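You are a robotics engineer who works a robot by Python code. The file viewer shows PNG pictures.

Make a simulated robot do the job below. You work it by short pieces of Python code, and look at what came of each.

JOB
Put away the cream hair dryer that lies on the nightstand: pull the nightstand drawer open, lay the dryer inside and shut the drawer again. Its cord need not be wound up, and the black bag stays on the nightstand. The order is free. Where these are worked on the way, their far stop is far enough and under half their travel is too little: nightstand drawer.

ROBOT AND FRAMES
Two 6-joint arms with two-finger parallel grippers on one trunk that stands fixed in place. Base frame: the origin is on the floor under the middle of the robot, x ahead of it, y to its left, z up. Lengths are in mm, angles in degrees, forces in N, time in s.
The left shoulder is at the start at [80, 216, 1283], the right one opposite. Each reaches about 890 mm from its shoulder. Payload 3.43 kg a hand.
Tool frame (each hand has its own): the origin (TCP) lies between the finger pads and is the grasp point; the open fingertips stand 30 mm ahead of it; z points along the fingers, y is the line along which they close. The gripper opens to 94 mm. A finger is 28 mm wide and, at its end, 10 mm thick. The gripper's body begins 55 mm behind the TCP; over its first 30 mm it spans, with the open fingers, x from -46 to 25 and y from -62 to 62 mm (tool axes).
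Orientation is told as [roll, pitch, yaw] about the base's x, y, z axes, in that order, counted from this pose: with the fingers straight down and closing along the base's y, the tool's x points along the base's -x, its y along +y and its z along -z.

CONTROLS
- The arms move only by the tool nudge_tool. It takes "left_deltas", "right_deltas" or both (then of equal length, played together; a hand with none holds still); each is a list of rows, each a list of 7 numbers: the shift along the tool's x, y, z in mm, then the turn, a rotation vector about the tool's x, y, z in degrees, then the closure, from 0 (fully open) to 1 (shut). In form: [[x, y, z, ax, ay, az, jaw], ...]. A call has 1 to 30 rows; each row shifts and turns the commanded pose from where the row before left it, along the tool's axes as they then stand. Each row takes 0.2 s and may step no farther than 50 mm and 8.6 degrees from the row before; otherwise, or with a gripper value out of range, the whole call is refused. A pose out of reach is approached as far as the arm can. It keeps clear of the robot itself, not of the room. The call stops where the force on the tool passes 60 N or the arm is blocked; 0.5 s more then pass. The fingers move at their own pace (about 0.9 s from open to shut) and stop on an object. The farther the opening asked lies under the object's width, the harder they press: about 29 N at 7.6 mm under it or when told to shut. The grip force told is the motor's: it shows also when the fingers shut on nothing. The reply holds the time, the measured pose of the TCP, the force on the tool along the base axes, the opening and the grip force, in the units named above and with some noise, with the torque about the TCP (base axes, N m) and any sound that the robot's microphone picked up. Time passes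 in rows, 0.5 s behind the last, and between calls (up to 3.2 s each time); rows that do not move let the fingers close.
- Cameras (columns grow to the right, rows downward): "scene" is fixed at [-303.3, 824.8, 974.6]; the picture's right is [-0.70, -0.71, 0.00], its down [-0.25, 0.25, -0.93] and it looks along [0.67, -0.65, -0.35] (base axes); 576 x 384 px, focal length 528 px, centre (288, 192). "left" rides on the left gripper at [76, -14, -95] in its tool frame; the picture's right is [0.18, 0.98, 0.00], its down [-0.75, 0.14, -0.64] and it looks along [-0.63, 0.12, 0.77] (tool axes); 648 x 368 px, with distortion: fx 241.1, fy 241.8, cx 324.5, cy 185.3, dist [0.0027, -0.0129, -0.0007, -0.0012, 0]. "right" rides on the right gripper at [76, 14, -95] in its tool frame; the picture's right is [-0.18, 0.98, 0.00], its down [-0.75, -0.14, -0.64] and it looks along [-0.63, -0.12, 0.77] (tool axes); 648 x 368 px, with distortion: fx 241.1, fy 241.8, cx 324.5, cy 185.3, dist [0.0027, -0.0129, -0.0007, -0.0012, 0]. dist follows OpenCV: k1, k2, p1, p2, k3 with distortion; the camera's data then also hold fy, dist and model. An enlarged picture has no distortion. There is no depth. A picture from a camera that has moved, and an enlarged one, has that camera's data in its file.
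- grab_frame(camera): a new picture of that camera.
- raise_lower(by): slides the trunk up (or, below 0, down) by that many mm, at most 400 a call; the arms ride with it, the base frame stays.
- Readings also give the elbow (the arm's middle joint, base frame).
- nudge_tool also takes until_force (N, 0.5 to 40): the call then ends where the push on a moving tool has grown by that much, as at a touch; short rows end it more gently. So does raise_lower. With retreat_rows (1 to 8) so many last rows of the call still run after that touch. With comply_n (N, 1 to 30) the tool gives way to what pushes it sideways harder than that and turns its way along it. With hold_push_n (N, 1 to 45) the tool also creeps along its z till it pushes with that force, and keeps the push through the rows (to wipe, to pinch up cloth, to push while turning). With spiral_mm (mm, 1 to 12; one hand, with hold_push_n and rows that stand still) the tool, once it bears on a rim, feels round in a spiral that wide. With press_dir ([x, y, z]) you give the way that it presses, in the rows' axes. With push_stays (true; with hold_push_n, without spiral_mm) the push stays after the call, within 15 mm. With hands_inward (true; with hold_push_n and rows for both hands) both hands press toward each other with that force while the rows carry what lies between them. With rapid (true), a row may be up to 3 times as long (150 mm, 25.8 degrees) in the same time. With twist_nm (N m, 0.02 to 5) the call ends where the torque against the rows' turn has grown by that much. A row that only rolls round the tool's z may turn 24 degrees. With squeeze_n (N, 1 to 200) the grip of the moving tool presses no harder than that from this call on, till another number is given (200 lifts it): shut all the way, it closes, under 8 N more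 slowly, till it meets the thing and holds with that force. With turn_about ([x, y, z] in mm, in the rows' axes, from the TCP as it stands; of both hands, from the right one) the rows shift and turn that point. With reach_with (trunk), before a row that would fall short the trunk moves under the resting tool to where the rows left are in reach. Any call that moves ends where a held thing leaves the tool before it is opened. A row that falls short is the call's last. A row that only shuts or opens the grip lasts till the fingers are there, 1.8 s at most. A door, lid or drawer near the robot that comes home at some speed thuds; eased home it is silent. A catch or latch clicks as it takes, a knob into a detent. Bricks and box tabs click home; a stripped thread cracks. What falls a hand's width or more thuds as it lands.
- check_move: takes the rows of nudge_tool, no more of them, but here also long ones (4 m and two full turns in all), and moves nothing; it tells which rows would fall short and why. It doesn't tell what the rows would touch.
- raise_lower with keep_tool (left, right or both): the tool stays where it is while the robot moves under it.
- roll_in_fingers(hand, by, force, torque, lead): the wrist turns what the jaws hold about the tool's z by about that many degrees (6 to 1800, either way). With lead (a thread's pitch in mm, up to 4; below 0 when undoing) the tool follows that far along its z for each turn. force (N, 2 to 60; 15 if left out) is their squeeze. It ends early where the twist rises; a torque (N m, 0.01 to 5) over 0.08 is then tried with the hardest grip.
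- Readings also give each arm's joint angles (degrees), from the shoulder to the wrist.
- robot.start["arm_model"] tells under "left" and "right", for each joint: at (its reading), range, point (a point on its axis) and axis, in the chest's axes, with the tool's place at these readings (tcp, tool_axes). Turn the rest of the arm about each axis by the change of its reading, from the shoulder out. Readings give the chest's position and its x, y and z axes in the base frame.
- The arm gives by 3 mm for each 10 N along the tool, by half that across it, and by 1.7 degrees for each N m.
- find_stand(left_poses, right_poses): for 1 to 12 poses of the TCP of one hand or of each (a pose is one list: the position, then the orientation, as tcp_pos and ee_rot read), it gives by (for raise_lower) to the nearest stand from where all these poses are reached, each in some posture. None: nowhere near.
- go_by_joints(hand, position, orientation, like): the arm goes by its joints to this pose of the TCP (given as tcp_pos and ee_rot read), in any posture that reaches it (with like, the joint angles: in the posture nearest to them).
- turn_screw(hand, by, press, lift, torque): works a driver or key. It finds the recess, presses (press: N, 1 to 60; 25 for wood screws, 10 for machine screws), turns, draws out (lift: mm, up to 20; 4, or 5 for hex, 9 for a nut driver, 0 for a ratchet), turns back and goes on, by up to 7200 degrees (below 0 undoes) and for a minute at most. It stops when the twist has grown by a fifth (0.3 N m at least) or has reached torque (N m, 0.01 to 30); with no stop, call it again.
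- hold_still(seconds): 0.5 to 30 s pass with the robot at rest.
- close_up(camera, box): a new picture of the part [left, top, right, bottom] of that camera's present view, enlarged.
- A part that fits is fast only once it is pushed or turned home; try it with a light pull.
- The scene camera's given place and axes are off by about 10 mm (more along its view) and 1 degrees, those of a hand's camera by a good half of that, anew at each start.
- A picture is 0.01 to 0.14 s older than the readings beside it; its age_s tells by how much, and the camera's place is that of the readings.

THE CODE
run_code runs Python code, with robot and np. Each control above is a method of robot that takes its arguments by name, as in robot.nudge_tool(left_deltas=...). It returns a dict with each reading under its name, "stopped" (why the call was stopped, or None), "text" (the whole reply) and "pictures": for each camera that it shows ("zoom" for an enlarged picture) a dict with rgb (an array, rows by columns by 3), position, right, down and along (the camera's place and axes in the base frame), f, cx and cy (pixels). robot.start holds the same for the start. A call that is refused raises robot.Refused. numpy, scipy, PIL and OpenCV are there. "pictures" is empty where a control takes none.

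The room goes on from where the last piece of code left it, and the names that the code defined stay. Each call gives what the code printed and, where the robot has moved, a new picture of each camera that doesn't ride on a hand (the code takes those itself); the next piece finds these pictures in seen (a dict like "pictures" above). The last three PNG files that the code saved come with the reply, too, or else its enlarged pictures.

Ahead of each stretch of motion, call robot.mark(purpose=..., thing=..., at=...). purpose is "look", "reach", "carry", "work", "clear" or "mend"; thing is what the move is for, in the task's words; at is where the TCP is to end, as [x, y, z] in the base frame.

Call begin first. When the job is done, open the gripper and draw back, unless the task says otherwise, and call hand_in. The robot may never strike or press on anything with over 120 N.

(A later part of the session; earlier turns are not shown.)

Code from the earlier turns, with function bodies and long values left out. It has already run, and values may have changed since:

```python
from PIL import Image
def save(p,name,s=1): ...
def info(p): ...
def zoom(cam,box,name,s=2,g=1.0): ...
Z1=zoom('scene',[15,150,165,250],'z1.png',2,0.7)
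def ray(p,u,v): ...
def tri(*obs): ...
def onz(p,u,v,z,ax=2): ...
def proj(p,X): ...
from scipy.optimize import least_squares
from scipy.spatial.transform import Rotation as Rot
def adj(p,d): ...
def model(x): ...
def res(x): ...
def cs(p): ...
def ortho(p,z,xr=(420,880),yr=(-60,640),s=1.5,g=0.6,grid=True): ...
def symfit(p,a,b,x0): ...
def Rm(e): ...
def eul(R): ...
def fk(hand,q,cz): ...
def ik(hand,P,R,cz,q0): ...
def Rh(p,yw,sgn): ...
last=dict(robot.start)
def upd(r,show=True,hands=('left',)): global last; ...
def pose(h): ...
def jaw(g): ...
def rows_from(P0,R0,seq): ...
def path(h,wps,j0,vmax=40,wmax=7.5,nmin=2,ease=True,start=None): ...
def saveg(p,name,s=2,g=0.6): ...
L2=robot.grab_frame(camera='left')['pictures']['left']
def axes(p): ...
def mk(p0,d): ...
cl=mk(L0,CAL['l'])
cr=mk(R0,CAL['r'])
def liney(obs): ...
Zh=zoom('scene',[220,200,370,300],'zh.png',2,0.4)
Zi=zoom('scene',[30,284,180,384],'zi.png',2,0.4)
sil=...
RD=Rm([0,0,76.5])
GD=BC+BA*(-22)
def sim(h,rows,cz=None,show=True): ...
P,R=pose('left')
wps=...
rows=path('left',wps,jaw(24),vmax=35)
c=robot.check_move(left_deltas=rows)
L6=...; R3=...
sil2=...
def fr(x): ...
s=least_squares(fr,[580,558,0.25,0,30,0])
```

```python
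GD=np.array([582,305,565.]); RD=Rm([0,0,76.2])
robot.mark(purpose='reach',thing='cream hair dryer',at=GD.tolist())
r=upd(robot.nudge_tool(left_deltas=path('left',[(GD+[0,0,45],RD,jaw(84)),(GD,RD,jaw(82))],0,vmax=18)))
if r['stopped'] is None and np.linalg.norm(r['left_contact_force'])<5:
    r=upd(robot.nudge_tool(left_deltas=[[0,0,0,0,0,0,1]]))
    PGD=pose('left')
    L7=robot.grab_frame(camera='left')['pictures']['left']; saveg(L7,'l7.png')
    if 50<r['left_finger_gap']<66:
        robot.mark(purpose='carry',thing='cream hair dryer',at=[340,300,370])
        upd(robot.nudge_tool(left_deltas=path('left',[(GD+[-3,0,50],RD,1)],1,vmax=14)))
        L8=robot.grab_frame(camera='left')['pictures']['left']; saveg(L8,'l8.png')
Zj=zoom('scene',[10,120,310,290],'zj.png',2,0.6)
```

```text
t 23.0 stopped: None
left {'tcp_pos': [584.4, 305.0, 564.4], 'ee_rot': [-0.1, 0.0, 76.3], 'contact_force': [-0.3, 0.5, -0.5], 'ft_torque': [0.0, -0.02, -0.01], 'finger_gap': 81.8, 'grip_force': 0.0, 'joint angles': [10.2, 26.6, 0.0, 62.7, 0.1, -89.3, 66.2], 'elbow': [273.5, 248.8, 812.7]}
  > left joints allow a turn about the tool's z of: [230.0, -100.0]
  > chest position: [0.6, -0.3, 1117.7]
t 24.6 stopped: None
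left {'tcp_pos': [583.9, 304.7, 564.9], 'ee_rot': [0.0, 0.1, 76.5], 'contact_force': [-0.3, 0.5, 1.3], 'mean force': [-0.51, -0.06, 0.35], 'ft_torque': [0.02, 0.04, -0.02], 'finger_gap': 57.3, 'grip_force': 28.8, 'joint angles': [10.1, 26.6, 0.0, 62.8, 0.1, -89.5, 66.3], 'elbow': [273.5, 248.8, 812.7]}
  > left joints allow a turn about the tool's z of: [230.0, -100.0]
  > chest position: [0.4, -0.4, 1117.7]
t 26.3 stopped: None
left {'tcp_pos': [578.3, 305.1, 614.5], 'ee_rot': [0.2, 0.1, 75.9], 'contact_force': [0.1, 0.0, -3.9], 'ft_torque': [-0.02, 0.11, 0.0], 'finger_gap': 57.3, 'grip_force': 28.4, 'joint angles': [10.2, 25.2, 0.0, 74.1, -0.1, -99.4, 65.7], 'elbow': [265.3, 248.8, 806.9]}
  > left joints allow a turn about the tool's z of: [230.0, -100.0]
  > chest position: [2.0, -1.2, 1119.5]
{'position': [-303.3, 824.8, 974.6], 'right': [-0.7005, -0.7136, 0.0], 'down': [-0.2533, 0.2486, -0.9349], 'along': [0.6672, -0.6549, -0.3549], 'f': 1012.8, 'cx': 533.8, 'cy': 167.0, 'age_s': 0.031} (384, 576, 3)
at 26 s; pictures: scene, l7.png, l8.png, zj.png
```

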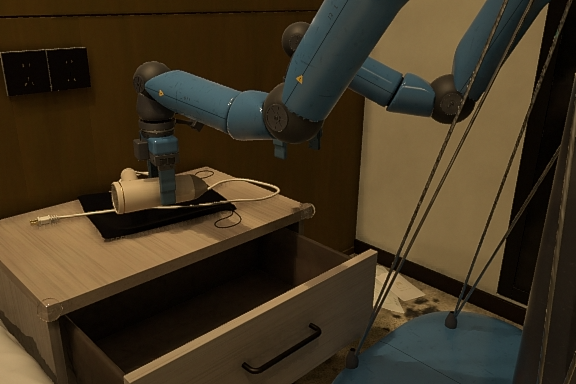

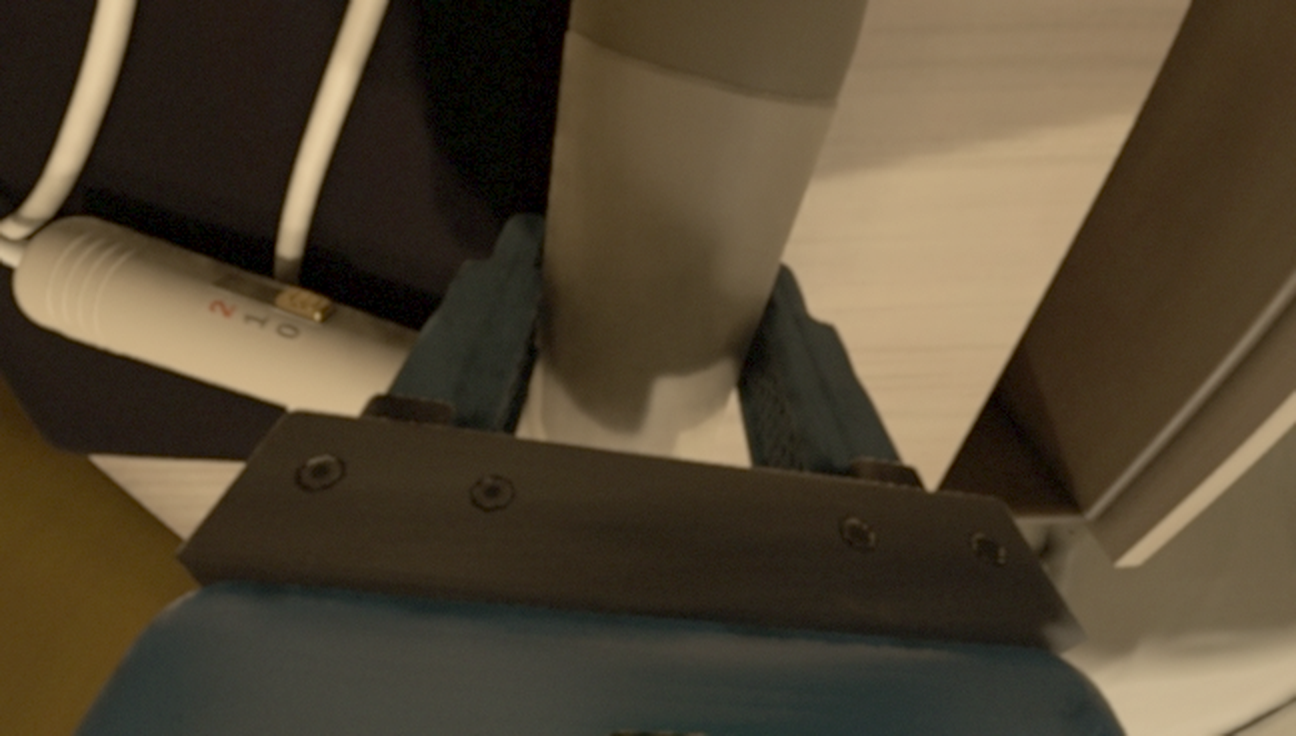

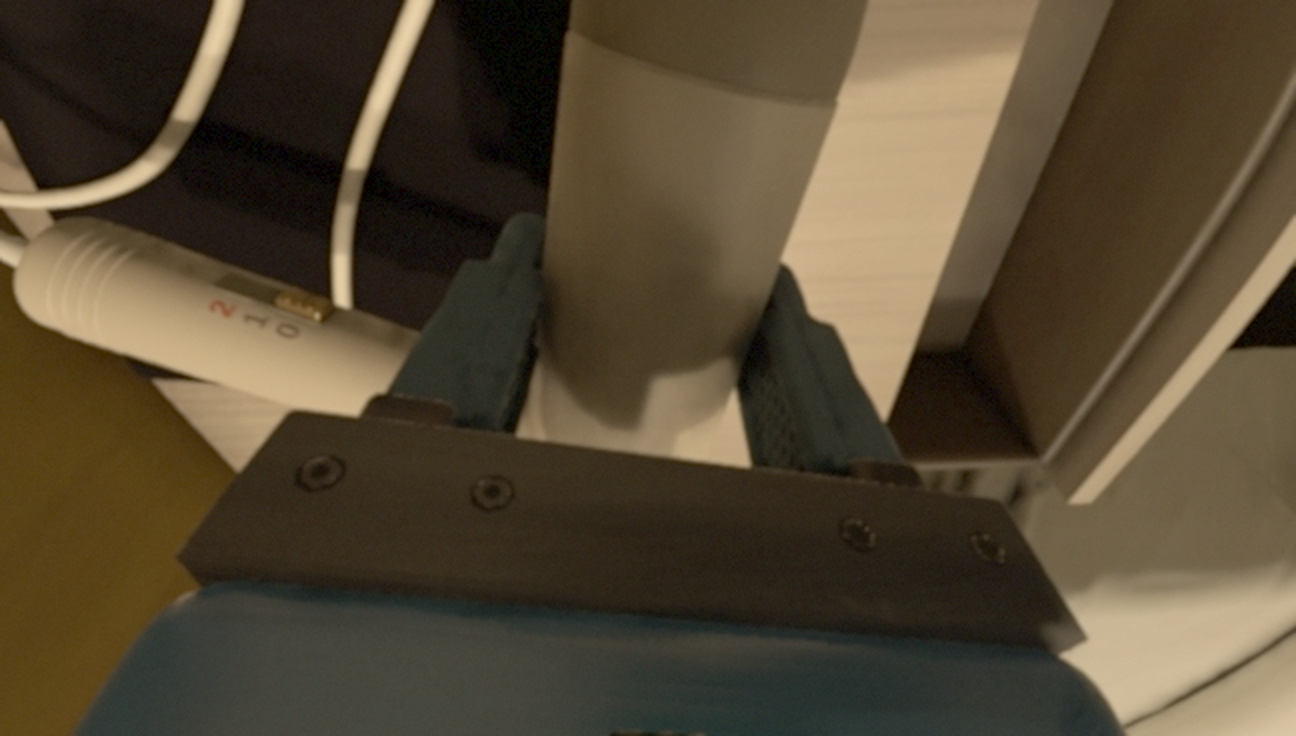

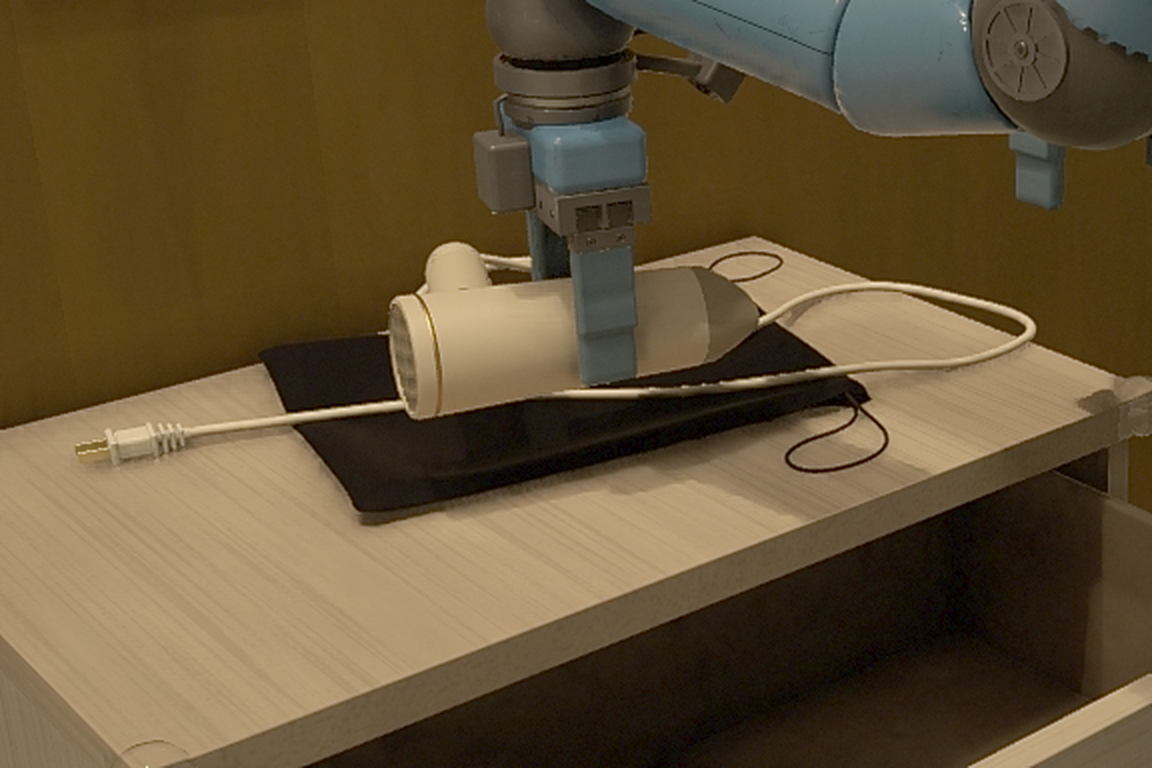

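```python
R4=robot.grab_frame(camera='right')['pictures']['right']; saveg(R4,'r4.png')
Zk=zoom('scene',[80,150,200,230],'zk.png',2,0.6)
Zl=zoom('left',[0,0,260,200],'zl.png',2,0.6)
```

```text
{'position': [-303.3, 824.8, 974.6], 'right': [-0.7005, -0.7136, 0.0], 'down': [-0.2533, 0.2486, -0.9349], 'along': [0.6672, -0.6549, -0.3549], 'f': 2532.1, 'cx': 998.4, 'cy': 201.6, 'age_s': 0.031} (384, 576, 3)
{'position': [573.8, 229.6, 710.4], 'right': [-0.9981, 0.0616, 0.0041], 'down': [0.0498, 0.7637, 0.6436], 'along': [0.0366, 0.6426, -0.7654], 'f': 407.6, 'cx': 624.5, 'cy': 345.6, 'age_s': 0.041} (372, 648, 3)
at 26 s; pictures: r4.png, zk.png, zl.png
```

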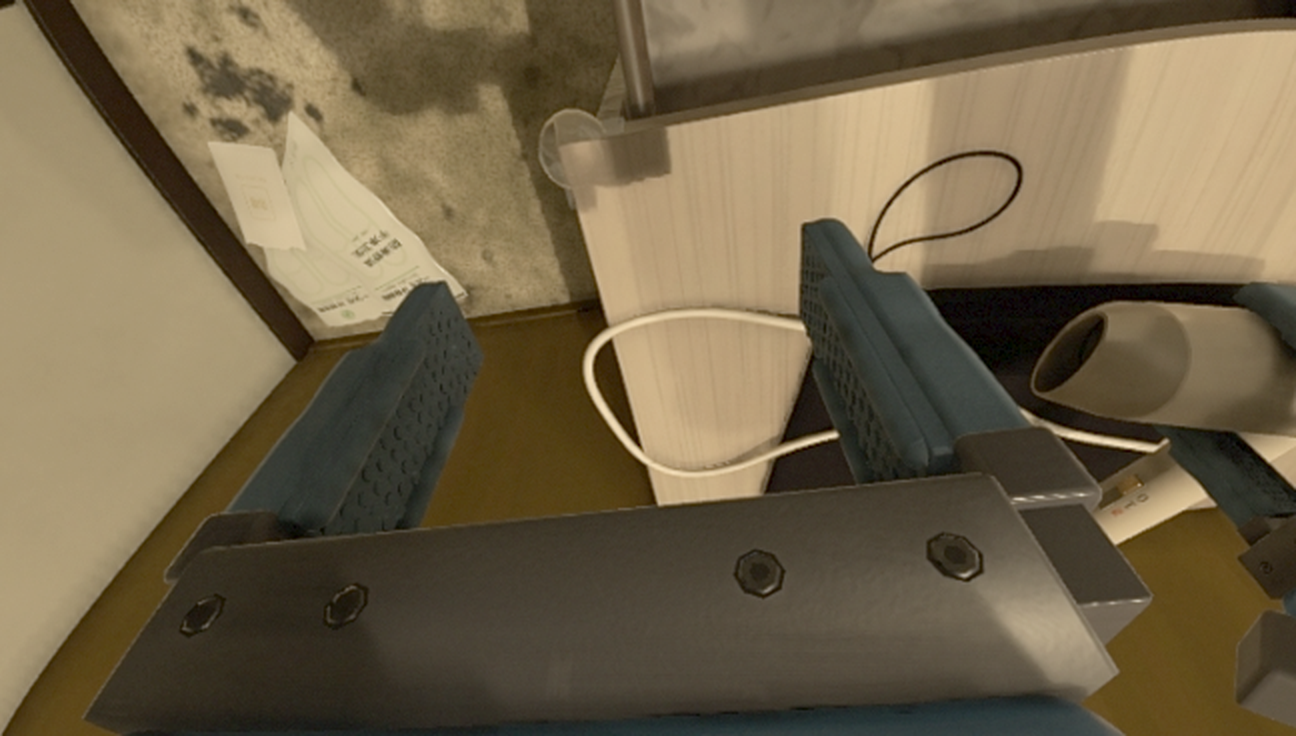

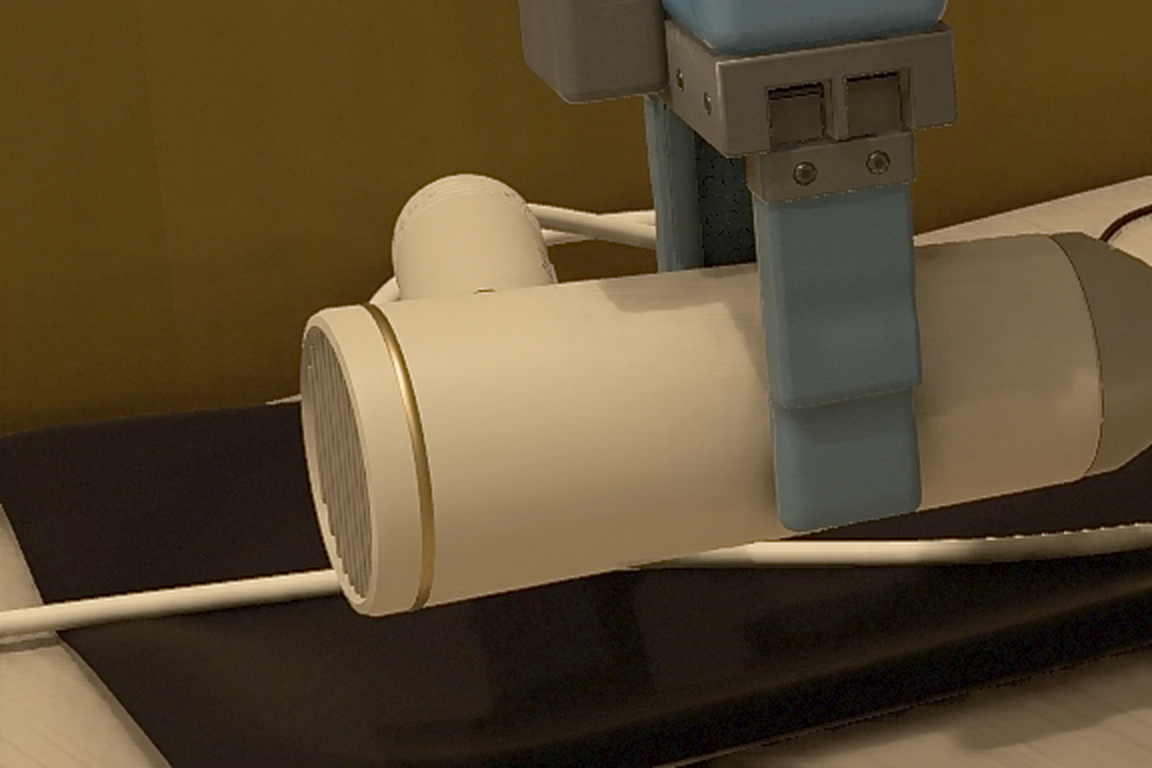

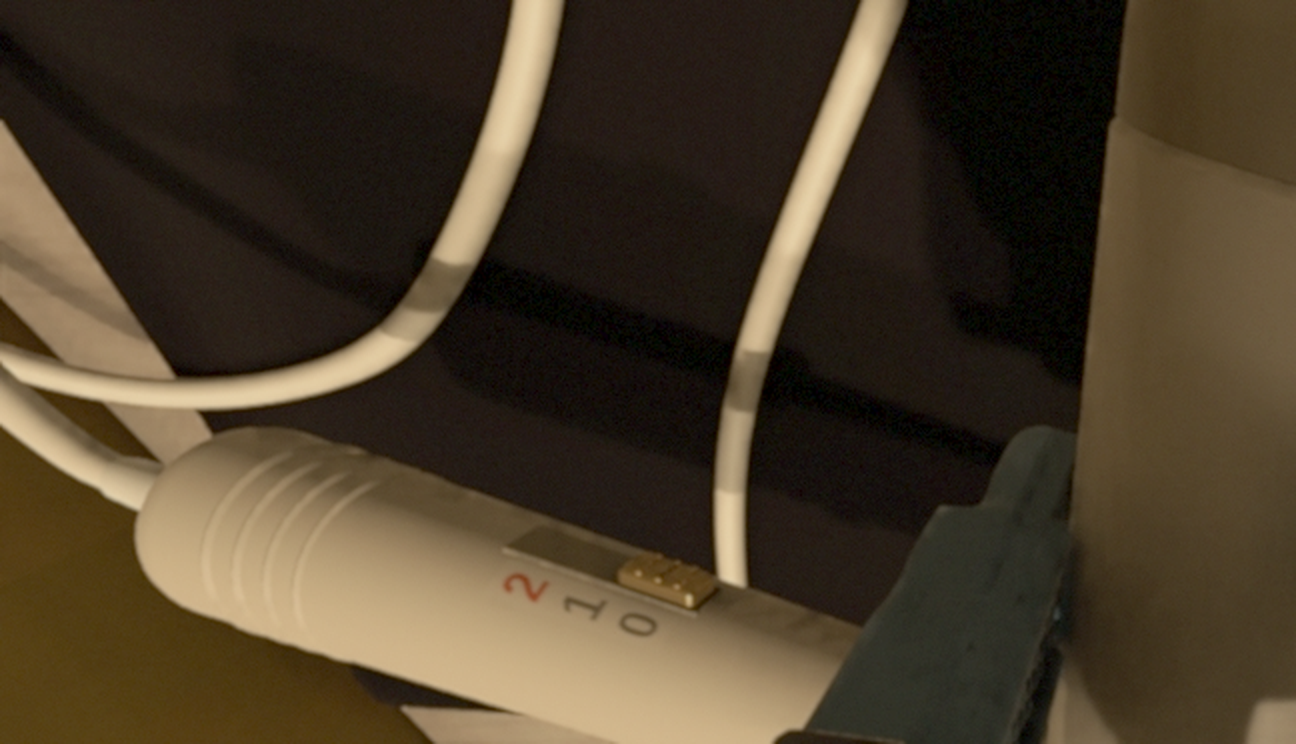

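```python
print('box wall top',liney([(cl(L6),1025,430),(cl(L6),1150,240),(cl(L7),1092,512),(cl(L7),1200,385),(cl(L8),1045,455),(cl(L8),1150,310)]))
print('panel top inner',liney([(cl(L6),1043,473),(cl(L6),1180,290),(cl(L7),1116,566),(cl(L7),1220,462),(cl(L8),1068,502),(cs(Zi),735,697),(cs(Zh),570,675)]))
print('panel top outer',liney([(cl(L6),1068,473),(cl(L7),1140,566),(cl(L8),1091,502),(cs(Zi),775,762),(cs(Zh),600,750)]))
print('top edge',liney([(cl(L6),886,325),(cl(L6),985,10),(cl(L7),940,485),(cl(L7),1185,10),(cl(L8),888,420),(cl(L2),308,10),(cl(L2),328,380)]))
print('box corner',tri((cl(L6),1022/2,433/2),(cl(L7),1087/2,519/2),(cl(L8),1042/2,460/2)))
print('top underside',onz(cl(L2),408/2,200/2,446,0),onz(cs(Zh),300/2,283/2,446,0))
```

```text
box wall top (array([257.99, 448.86]), array([ 0.35, -0.44, -1.41,  1.48,  0.28, -0.27]))
panel top inner (array([262.2 , 489.03]), array([ 0.09, -0.27, -0.75,  2.26, -1.28,  0.05,  0.14]))
panel top outer (array([239.81, 488.21]), array([ 0.01,  0.12, -0.12,  2.38, -2.36]))
top edge (array([450.89, 518.83]), array([ 0.23,  0.72, -0.25,  1.18, -1.82, -0.63,  0.71]))
box corner (array([274.6, 555.9, 462.5]), [1.0, 0.6, 0.6])
top underside [446.  342.3 496.6] [446.  161.8 497.8]
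at 26 s; pictures: none, as the robot has not moved
```

```python
Pg,Rg=PGD
def seg(a,b,r,n=12): return [(np.array(a,float)+(np.array(b,float)-np.array(a,float))*t,r) for t in np.linspace(0,1,n)]
sp=[]
ba=np.array([0.24,0.97,0.0]); bn=np.array([0.97,-0.24,0]); bc=np.array([583.5,305,551])
for t in np.linspace(-88,98,14):
    for a in np.linspace(0,2*np.pi,16,endpoint=False): sp.append((bc+ba*t+30*(np.cos(a)*bn+np.sin(a)*np.array([0,0,1])),0))
sp+=seg([624,349,551],[738,288,548],18)+seg([750,282,548],[770,262,546],4,3)
DRY=[(Rg.T@(p-Pg),r) for p,r in sp]
GR=[(np.array([x,y,z],float),0) for x in(-14,14) for y in(-46,46) for z in np.linspace(30,-55,8)]
GR+=[(np.array([x,y,z],float),0) for x in(-30,25) for y in(-60,60) for z in np.linspace(-55,-115,6)]+[(np.array([76,-14,-100.]),28),(np.array([0,0,-205.]),48),(np.array([0,0,-150.]),38)]
BOX={'panel':([237,22,304],[261,580,491]),'fwall':([255,36,310],[274,567,463]),'top':([447,0,496],[842,600,521]),'floor':([237,36,304],[590,567,325]),'back':([578,36,310],[590,567,463]),'ls':([255,555,310],[590,567,463]),'rs':([255,36,310],[590,48,463])}
def clear(P,R,pts,skip=()):
    X=P+np.array([p for p,r in pts])@R.T; rr=np.array([r for p,r in pts]); out={}
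    for k,(lo,hi) in BOX.items():
        if k in skip: continue
        d=np.maximum(np.array(lo)-X,X-np.array(hi)); out[k]=int(round((np.linalg.norm(np.maximum(d,0),axis=1)+np.minimum(d.max(1),0)-rr).min()))
    return out
def Rt(t,yaw=76): return Rot.from_euler('y',t,degrees=True).as_matrix()@Rm([0,0,yaw])
for yaw in (76,86):
  for t in (15,22,30):
    o=[]
    for z in (620,600,580,560,540,520,500,480,460,440):
        best=max((min(clear(np.array([x,335,z]),Rt(t,yaw),DRY+GR).values()),x) for x in range(270,380,5)); o.append((z,)+best[::-1])
    print(yaw,t,o)
for cz in (1120,1160,1190):
    for t in (15,22,30):
        for P in ([300,345,620],[305,345,570]):
            q,e=ik('left',np.array(P),Rt(t),cz,last['left_joint angles']); print(cz,t,P,q.round(),round(e,1),fk('left',q,cz)[2][3].round())
    q,e=ik('left',np.array([355,335,368]),Rt(0),cz,last['left_joint angles']); print('  end',q.round(),round(e,1))
```

```text
76 15 [(620, 280, 29), (600, 285, 9), (580, 270, -2), (560, 270, -1), (540, 280, 8), (520, 320, 8), (500, 340, 21), (480, 350, 18), (460, 345, 17), (440, 345, 12)]
76 22 [(620, 270, 13), (600, 270, 8), (580, 270, 8), (560, 270, 22), (540, 295, 14), (520, 330, 20), (500, 340, 22), (480, 345, 14), (460, 340, 10), (440, 335, 5)]
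76 30 [(620, 270, 22), (600, 270, 22), (580, 270, 32), (560, 285, 28), (540, 315, 25), (520, 340, 27), (500, 335, 19), (480, 335, 10), (460, 335, 4), (440, 330, -1)]
86 15 [(620, 285, 27), (600, 290, 7), (580, 270, -6), (560, 275, 0), (540, 280, 7), (520, 310, 11), (500, 340, 22), (480, 350, 21), (460, 345, 18), (440, 345, 16)]
86 22 [(620, 270, 8), (600, 270, 3), (580, 270, 5), (560, 270, 22), (540, 295, 15), (520, 325, 21), (500, 345, 25), (480, 345, 17), (460, 340, 11), (440, 340, 7)]
86 30 [(620, 270, 17), (600, 270, 19), (580, 270, 31), (560, 285, 28), (540, 315, 26), (520, 335, 32), (500, 340, 21), (480, 335, 15), (460, 335, 5), (440, 335, -1)]
1120 15 [300, 345, 620] [  25.  -11.    0.  117.   -7. -115.   48.] 17.5 [ 52. 202. 757.]
1120 15 [305, 345, 570] [  25.   -8.    0.  107.   -7. -112.   49.] 0.0 [ 68. 210. 756.]
1120 22 [300, 345, 620] [  24.  -10.    0.  115.  -10. -115.   48.] 33.5 [ 55. 205. 757.]
1120 22 [305, 345, 570] [  23.   -6.    0.  103.  -10. -115.   50.] 7.6 [ 81. 216. 756.]
1120 30 [300, 345, 620] [  22.   -9.    0.  112.  -14. -115.   48.] 51.8 [ 60. 208. 757.]
1120 30 [305, 345, 570] [  22.   -4.    0.   98.  -13. -115.   50.] 25.3 [ 90. 220. 756.]
  end [ 23.   0.   0.  61.   0. -61.  53.] 0.0
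1160 15 [300, 345, 620] [  25.   -8.    0.  109.   -7. -114.   49.] 0.0 [ 65. 208. 796.]
1160 15 [305, 345, 570] [  25.   -8.    0.   99.   -6. -105.   50.] 0.0 [ 69. 211. 796.]
1160 22 [300, 345, 620] [  24.   -7.    0.  106.  -10. -115.   49.] 12.8 [ 73. 212. 796.]
1160 22 [305, 345, 570] [  23.   -4.    0.   94.   -9. -110.   51.] 0.0 [ 90. 220. 796.]
1160 30 [300, 345, 620] [  22.   -6.    0.  102.  -13. -115.   50.] 30.7 [ 80. 216. 796.]
1160 30 [305, 345, 570] [  22.   -0.    0.   88.  -12. -115.   52.] 1.3 [113. 229. 798.]
  end [ 23.   7.   0.  43.   0. -50.  53.] 0.0
1190 15 [300, 345, 620] [  25.   -9.    0.  104.   -7. -109.   49.] 0.0 [ 64. 208. 826.]
1190 15 [305, 345, 570] [  25.   -7.    0.   93.   -6. -100.   51.] 0.0 [ 73. 212. 826.]
1190 22 [300, 345, 620] [  24.   -5.    0.   99.   -9. -114.   50.] 0.0 [ 84. 217. 826.]
1190 22 [305, 345, 570] [  23.   -3.    0.   88.   -9. -105.   52.] 0.0 [ 94. 222. 826.]
1190 30 [300, 345, 620] [  22.   -3.    0.   94.  -12. -115.   51.] 13.6 [ 97. 222. 826.]
1190 30 [305, 345, 570] [  22.    1.    0.   81.  -11. -110.   53.] 0.0 [120. 231. 828.]
  end [ 23.  20.   0.  12.   0. -32.  53.] 2.0
at 26 s; pictures: none, as the robot has not moved
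```

```python
robot.mark(purpose='carry',thing='cream hair dryer',at=[355,335,369])
upd(robot.raise_lower(by=55))
w1=[([430,333,662],Rt(4),1),([305,348,634],Rt(14),1),([282,350,602],Rt(23),1)]
w2=[([285,348,564],Rt(28),1),([312,344,539],Rt(28),1),([335,340,515],Rt(25),1),([348,338,480],Rt(14),1),([355,335,440],Rt(5),1),([355,335,392],Rt(0),1)]
def simclear(h,rows,pts,skip=()):
    P,R=pose(h); o=[]
    for r in rows:
        P=P+R@np.array(r[:3]); R=R@Rot.from_rotvec(np.radians(r[3:6])).as_matrix()
        c=clear(P,R,pts,skip); k=min(c,key=c.get); o.append((k,c[k]))
    print(o)
al=path('left',w1+w2,1,vmax=28); simclear('left',al,DRY+GR)
c=robot.check_move(left_deltas=al); print(c['text'])
if 'every row' in c['text']:
    upd(robot.nudge_tool(left_deltas=path('left',w1,1,vmax=22,wmax=5)))
R5=robot.grab_frame(camera='right')['pictures']['right']; saveg(R5,'r5.png')
L9=robot.grab_frame(camera='left')['pictures']['left']; saveg(L9,'l9.png')
Zm=zoom('scene',[0,100,400,384],'zm.png',2,0.55)
```

```text
t 27.5 stopped: None
left {'tcp_pos': [579.1, 306.2, 668.6], 'ee_rot': [0.3, 0.2, 75.9], 'contact_force': [0.5, -0.5, -4.0], 'ft_torque': [-0.05, 0.12, 0.01], 'finger_gap': 57.3, 'grip_force': 28.9, 'joint angles': [10.2, 25.1, 0.0, 74.1, -0.1, -99.5, 65.7], 'elbow': [263.3, 253.1, 863.2]}
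  > chest position: [0.5, 0.7, 1172.4]
[('top', 103), ('top', 103), ('top', 102), ('top', 100), ('top', 99), ('top', 96), ('top', 90), ('top', 81), ('top', 70), ('top', 57), ('top', 42), ('top', 9), ('top', 1), ('top', 22), ('top', 23), ('panel', 21), ('panel', 24), ('fwall', 20), ('top', 17), ('top', 21), ('fwall', 18), ('fwall', 17)]
every row is in reach
t 31.3 stopped: None
left {'tcp_pos': [282.1, 350.1, 604.9], 'ee_rot': [19.8, 5.1, 77.1], 'contact_force': [1.9, -0.4, 0.7], 'ft_torque': [-0.23, -0.89, 0.04], 'finger_gap': 58.1, 'grip_force': 28.8, 'joint angles': [26.1, -8.0, 0.0, 102.4, -9.4, -112.9, 47.9], 'elbow': [67.8, 208.4, 810.7]}
  > left joints allow a turn about the tool's z of: [220.0, -120.0]
  > chest position: [0.4, 0.3, 1172.8]
{'position': [-303.3, 824.8, 974.6], 'right': [-0.7005, -0.7136, 0.0], 'down': [-0.2533, 0.2486, -0.9349], 'along': [0.6672, -0.6549, -0.3549], 'f': 713.3, 'cx': 389.4, 'cy': 124.4, 'age_s': 0.051} (384, 576, 3)
at 31 s; pictures: scene, r5.png, l9.png, zm.png
```

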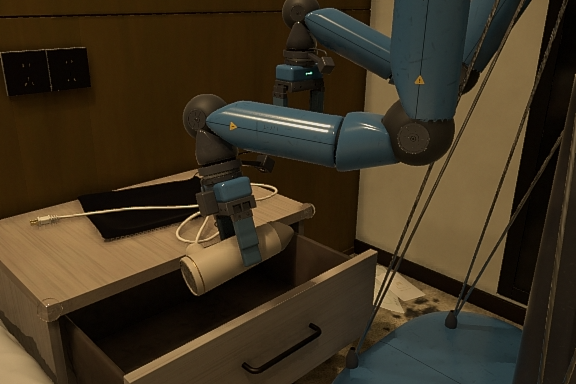

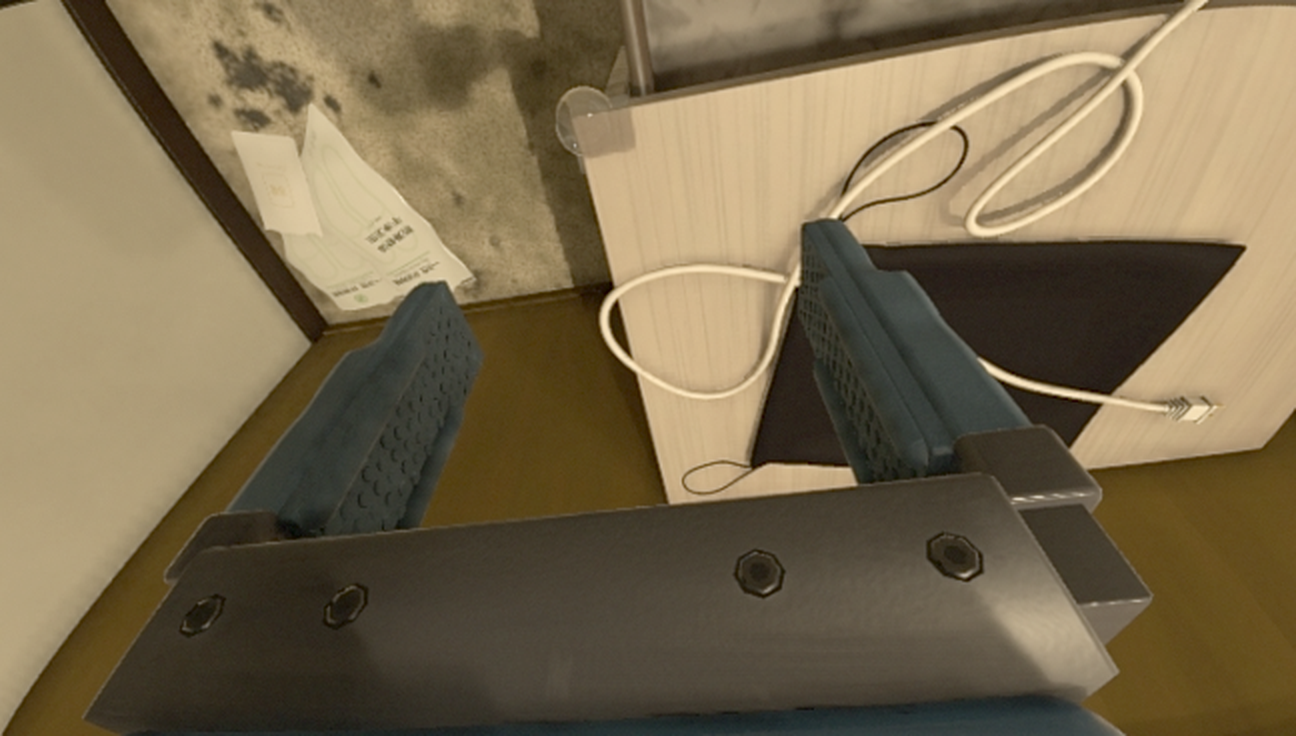

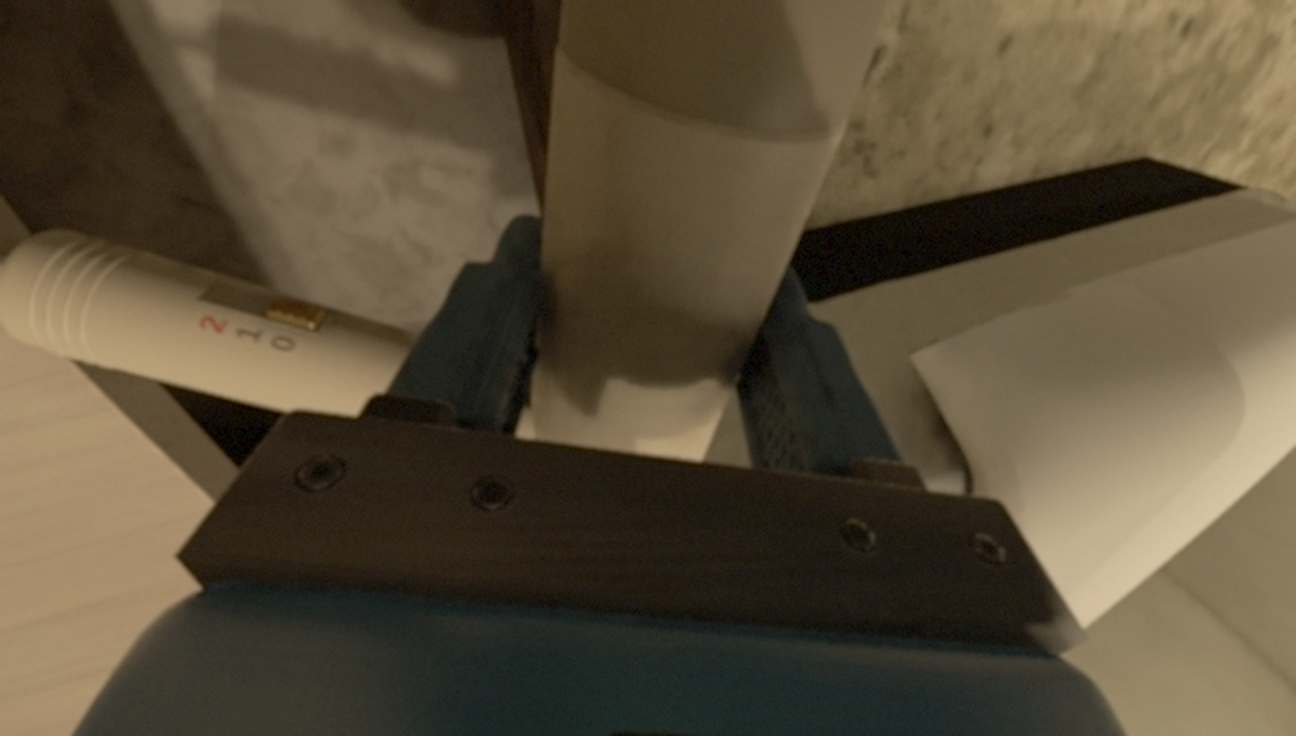

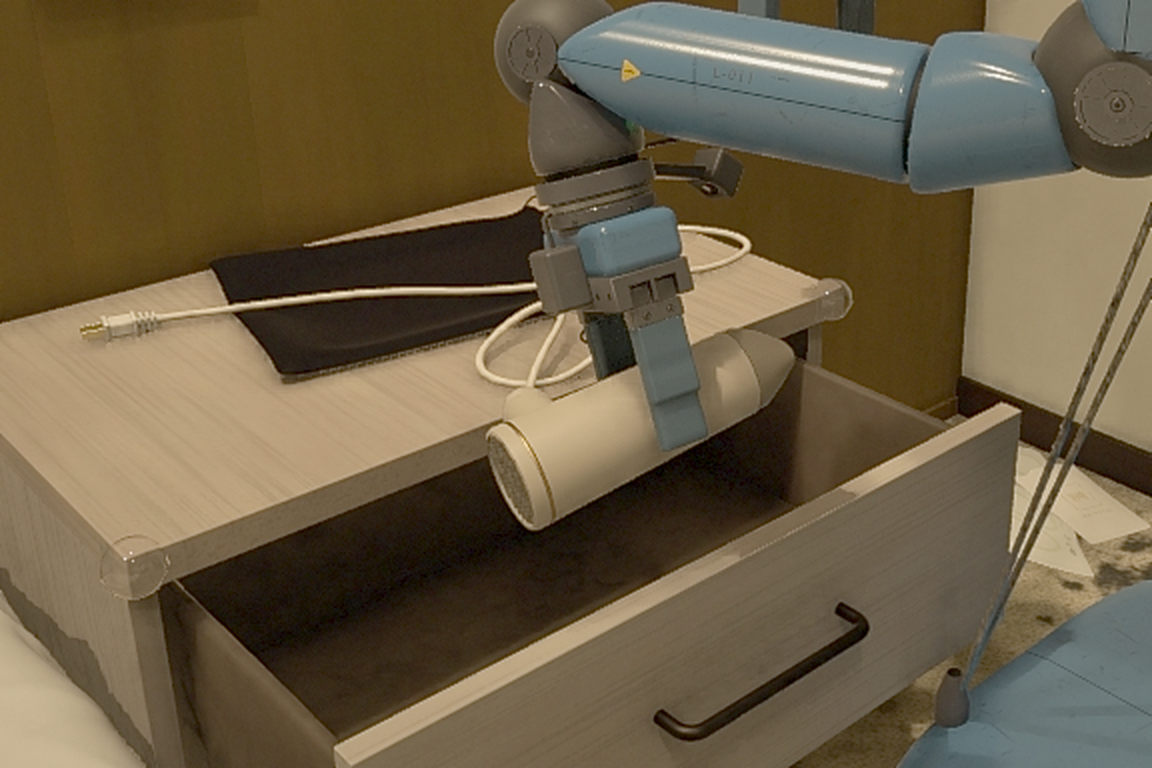

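```python
Zn=zoom('scene',[160,200,260,270],'zn.png',2,0.6)
Zo=zoom('right',[460,0,648,130],'zo.png',2,0.7)
Image.fromarray(ortho(cr(R5),527,xr=(400,860))).save('o4.png')
P,R=pose('left')
for p,r in DRY[-6:]: 
    X=P+R@p; print(X,proj(cs(Zn),X)*2,proj(cr(Zo),X)*2)
```

```text
{'position': [-303.3, 824.8, 974.6], 'right': [-0.7005, -0.7136, 0.0], 'down': [-0.2533, 0.2486, -0.9349], 'along': [0.6672, -0.6549, -0.3549], 'f': 2893.8, 'cx': 715.9, 'cy': -43.9, 'age_s': 0.051} (384, 576, 3)
{'position': [382.7, 52.4, 833.2], 'right': [0.1851, 0.9828, 0.0003], 'down': [0.7542, -0.1423, 0.641], 'along': [0.63, -0.1185, -0.7675], 'f': 586.5, 'cx': -250.7, 'cy': 506.1, 'age_s': 0.033} (372, 648, 3)
[401.39 343.6  543.13] [464.46 571.63] [1239.39 -258.33]
[410.98 337.99 539.3 ] [458.74 561.92] [1134.52 -166.2 ]
[420.58 332.38 535.47] [453.16 552.44] [1039.17  -82.44]
[431.8  326.31 531.32] [444.34 540.75] [942.62   5.74]
[440.78 316.25 526.96] [462.69 527.6 ] [838.02  76.01]
[449.76 306.18 522.6 ] [480.53 514.81] [742.15 140.41]
at 31 s; pictures: zn.png, zo.png, o4.png
```

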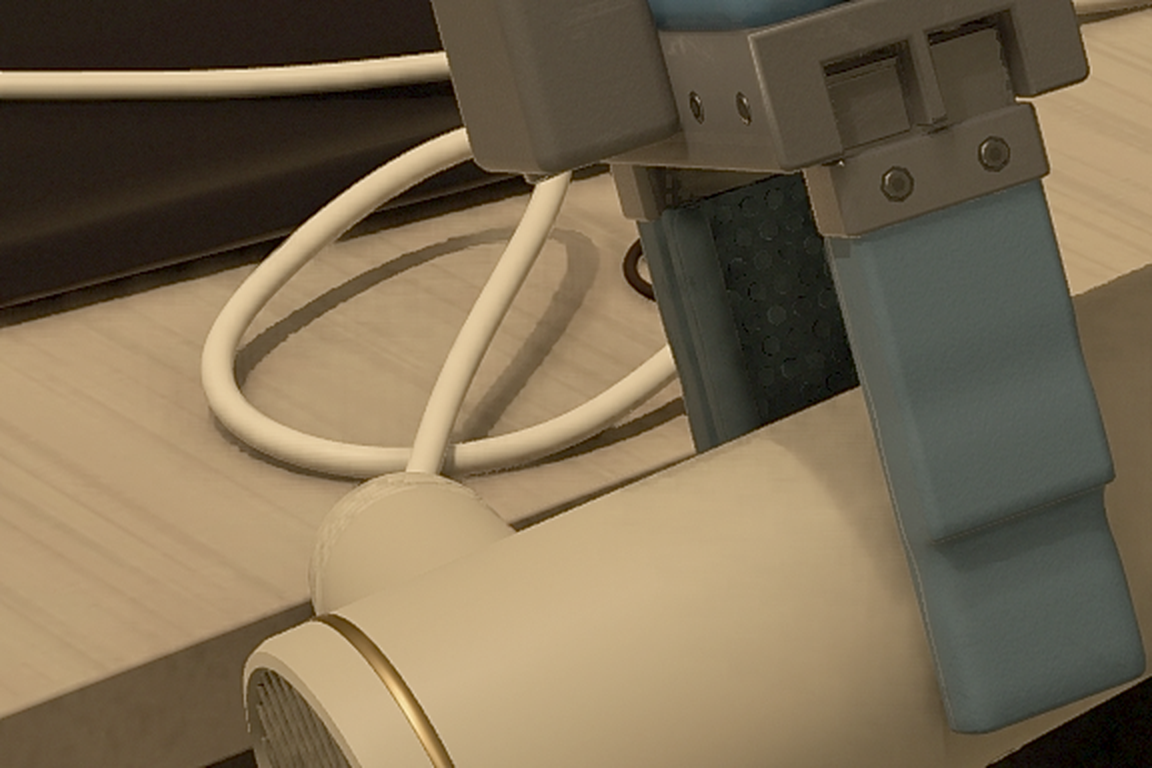

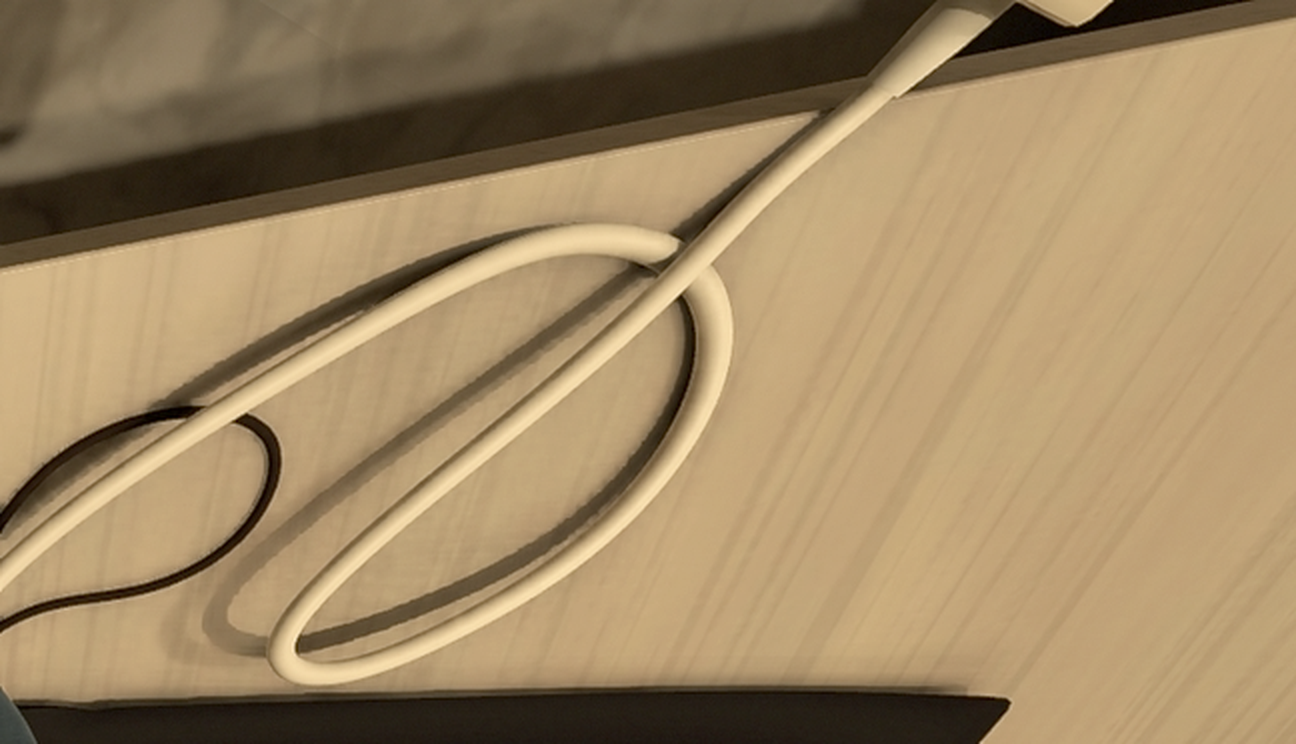

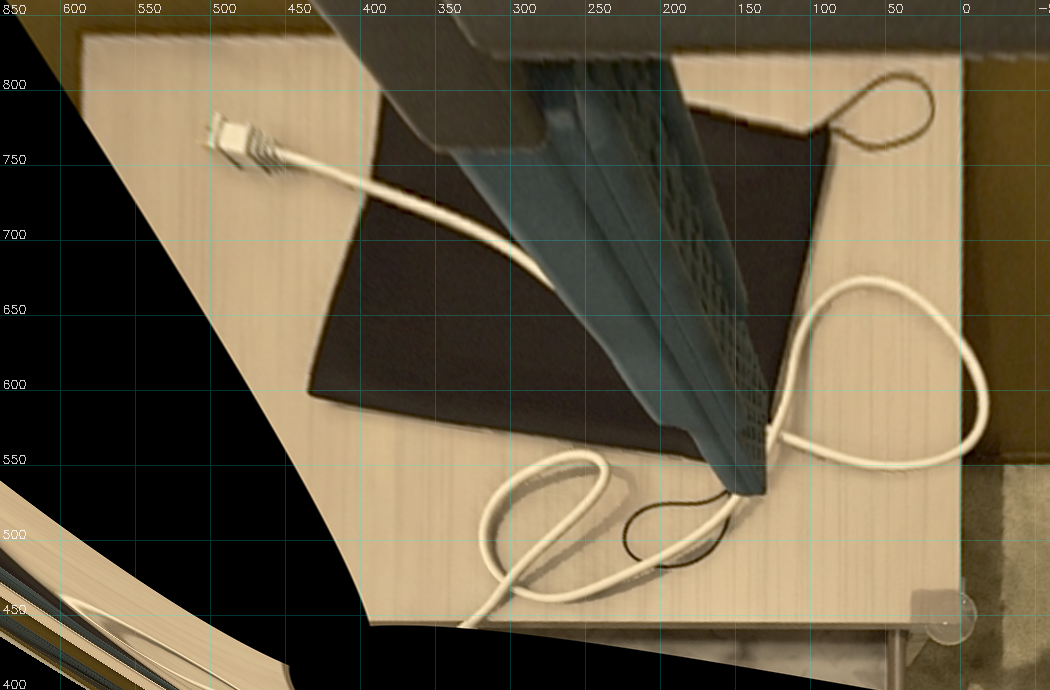

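```python
Xc,e=tri((cr(Zo),345,132.5),(cs(Zn),215,225)); print('crossing',Xc,e)
print('relief end',onz(cr(Zo),885/2,85/2,535))
P,R=pose('left')
DRY2=DRY[:-3]+[(R.T@(p-P),r) for p,r in seg([430,330,537],Xc+[6,-5,0],4,6)]
print([Rt(0)@p for p,r in DRY2[-6:]])
for yaw in (76,60,50,40):
  for t in (20,28):
    o=[]
    for z in (610,590,570,550,530,510,490,470,450):
        best=max((min(clear(np.array([x,350,z]),Rt(t,yaw),DRY2+GR).values()),x) for x in range(260,380,5)); o.append((z,)+best[::-1])
    print(yaw,t,o)
  print('   end',max((min(clear(np.array([x,350,380]),Rt(0,yaw),DRY2+GR,skip=('floor',)).values()),x) for x in range(330,390,5)))
```

```text
crossing [470.6 302.2 526.6] [0.5, 0.5]
relief end [442.4 319.1 535. ]
[array([162.24, -20.45, -12.16]), array([171.69, -27.04, -10.89]), array([181.13, -33.63,  -9.63]), array([190.57, -40.23,  -8.36]), array([200.02, -46.82,  -7.1 ]), array([209.46, -53.41,  -5.84])]
76 20 [(610, 290, 8), (590, 300, -12), (570, 260, -2), (550, 270, 15), (530, 315, 12), (510, 340, 21), (490, 345, 20), (470, 345, 13), (450, 340, 11)]
76 28 [(610, 260, 1), (590, 260, 7), (570, 260, 26), (550, 295, 23), (530, 330, 23), (510, 340, 24), (490, 340, 15), (470, 340, 6), (450, 340, 0)]
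   end (12, 350)
60 20 [(610, 260, 20), (590, 260, 10), (570, 260, 10), (550, 265, 13), (530, 315, 11), (510, 350, 17), (490, 350, 12), (470, 350, 5), (450, 350, 3)]
60 28 [(610, 260, 21), (590, 260, 21), (570, 260, 26), (550, 295, 24), (530, 330, 23), (510, 345, 18), (490, 345, 9), (470, 345, 0), (450, 345, -5)]
   end (15, 365)
50 20 [(610, 260, 40), (590, 260, 31), (570, 260, 30), (550, 275, 16), (530, 315, 11), (510, 355, 16), (490, 355, 11), (470, 360, 1), (450, 355, -1)]
50 28 [(610, 260, 41), (590, 260, 40), (570, 270, 30), (550, 300, 25), (530, 330, 23), (510, 350, 15), (490, 350, 8), (470, 345, 0), (450, 340, -7)]
   end (12, 370)
40 20 [(610, 260, 65), (590, 265, 51), (570, 280, 35), (550, 290, 22), (530, 320, 13), (510, 355, 10), (490, 360, 10), (470, 365, 1), (450, 360, -3)]
40 28 [(610, 265, 62), (590, 275, 49), (570, 285, 37), (550, 300, 27), (530, 330, 23), (510, 355, 15), (490, 355, 6), (470, 355, 0), (450, 375, -9)]
   end (10, 375)
at 31 s; pictures: none, as the robot has not moved
```

```python
w2=[([264,355,605],Rt(21,65),1),([264,355,578],Rt(26,56),1),([296,352,552],Rt(28,58),1),([330,348,530],Rt(27,62),1),([348,346,505],Rt(19,66),1)]
w3=[([355,345,470],Rt(9,68),1),([358,345,430],Rt(2,68),1),([358,345,392],Rt(0,68),1)]
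al=path('left',w2+w3,1,vmax=18,wmax=4.5); simclear('left',al,DRY2+GR); print(len(al))
c=robot.check_move(left_deltas=al); print(c['text'])
if 'every row' in c['text']:
    robot.mark(purpose='carry',thing='cream hair dryer',at=[358,345,369])
    upd(robot.nudge_tool(left_deltas=path('left',w2,1,vmax=15,wmax=4)))
R6=robot.grab_frame(camera='right')['pictures']['right']; saveg(R6,'r6.png')
L10=robot.grab_frame(camera='left')['pictures']['left']; saveg(L10,'l10.png')
Zm=zoom('scene',[0,100,400,384],'zm.png',2,0.55)
```

```text
[('top', 2), ('top', 3), ('top', 4), ('top', 5), ('top', 14), ('top', 21), ('top', 19), ('top', 25), ('top', 20), ('top', 20), ('panel', 19), ('panel', 20), ('top', 19), ('fwall', 17), ('top', 16), ('top', 16), ('back', 16), ('back', 16), ('back', 16), ('back', 16)]
20
every row is in reach
t 34.8 stopped: None
left {'tcp_pos': [342.7, 345.2, 498.8], 'ee_rot': [19.7, 8.3, 67.4], 'contact_force': [-0.6, 0.3, -3.5], 'ft_torque': [-0.05, 0.02, -0.02], 'finger_gap': 57.8, 'grip_force': 29.1, 'joint angles': [20.8, 4.6, 0.0, 69.2, -7.7, -93.7, 45.9], 'elbow': [140.6, 239.8, 811.1]}
  > left joints allow a turn about the tool's z of: [210.0, -120.0]
  > chest position: [0.6, 0.6, 1172.7]
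{'position': [-303.3, 824.8, 974.6], 'right': [-0.7005, -0.7136, 0.0], 'down': [-0.2533, 0.2486, -0.9349], 'along': [0.6672, -0.6549, -0.3549], 'f': 713.3, 'cx': 389.4, 'cy': 124.4, 'age_s': 0.049} (384, 576, 3)
at 35 s; pictures: scene, r6.png, l10.png, zm.png
```

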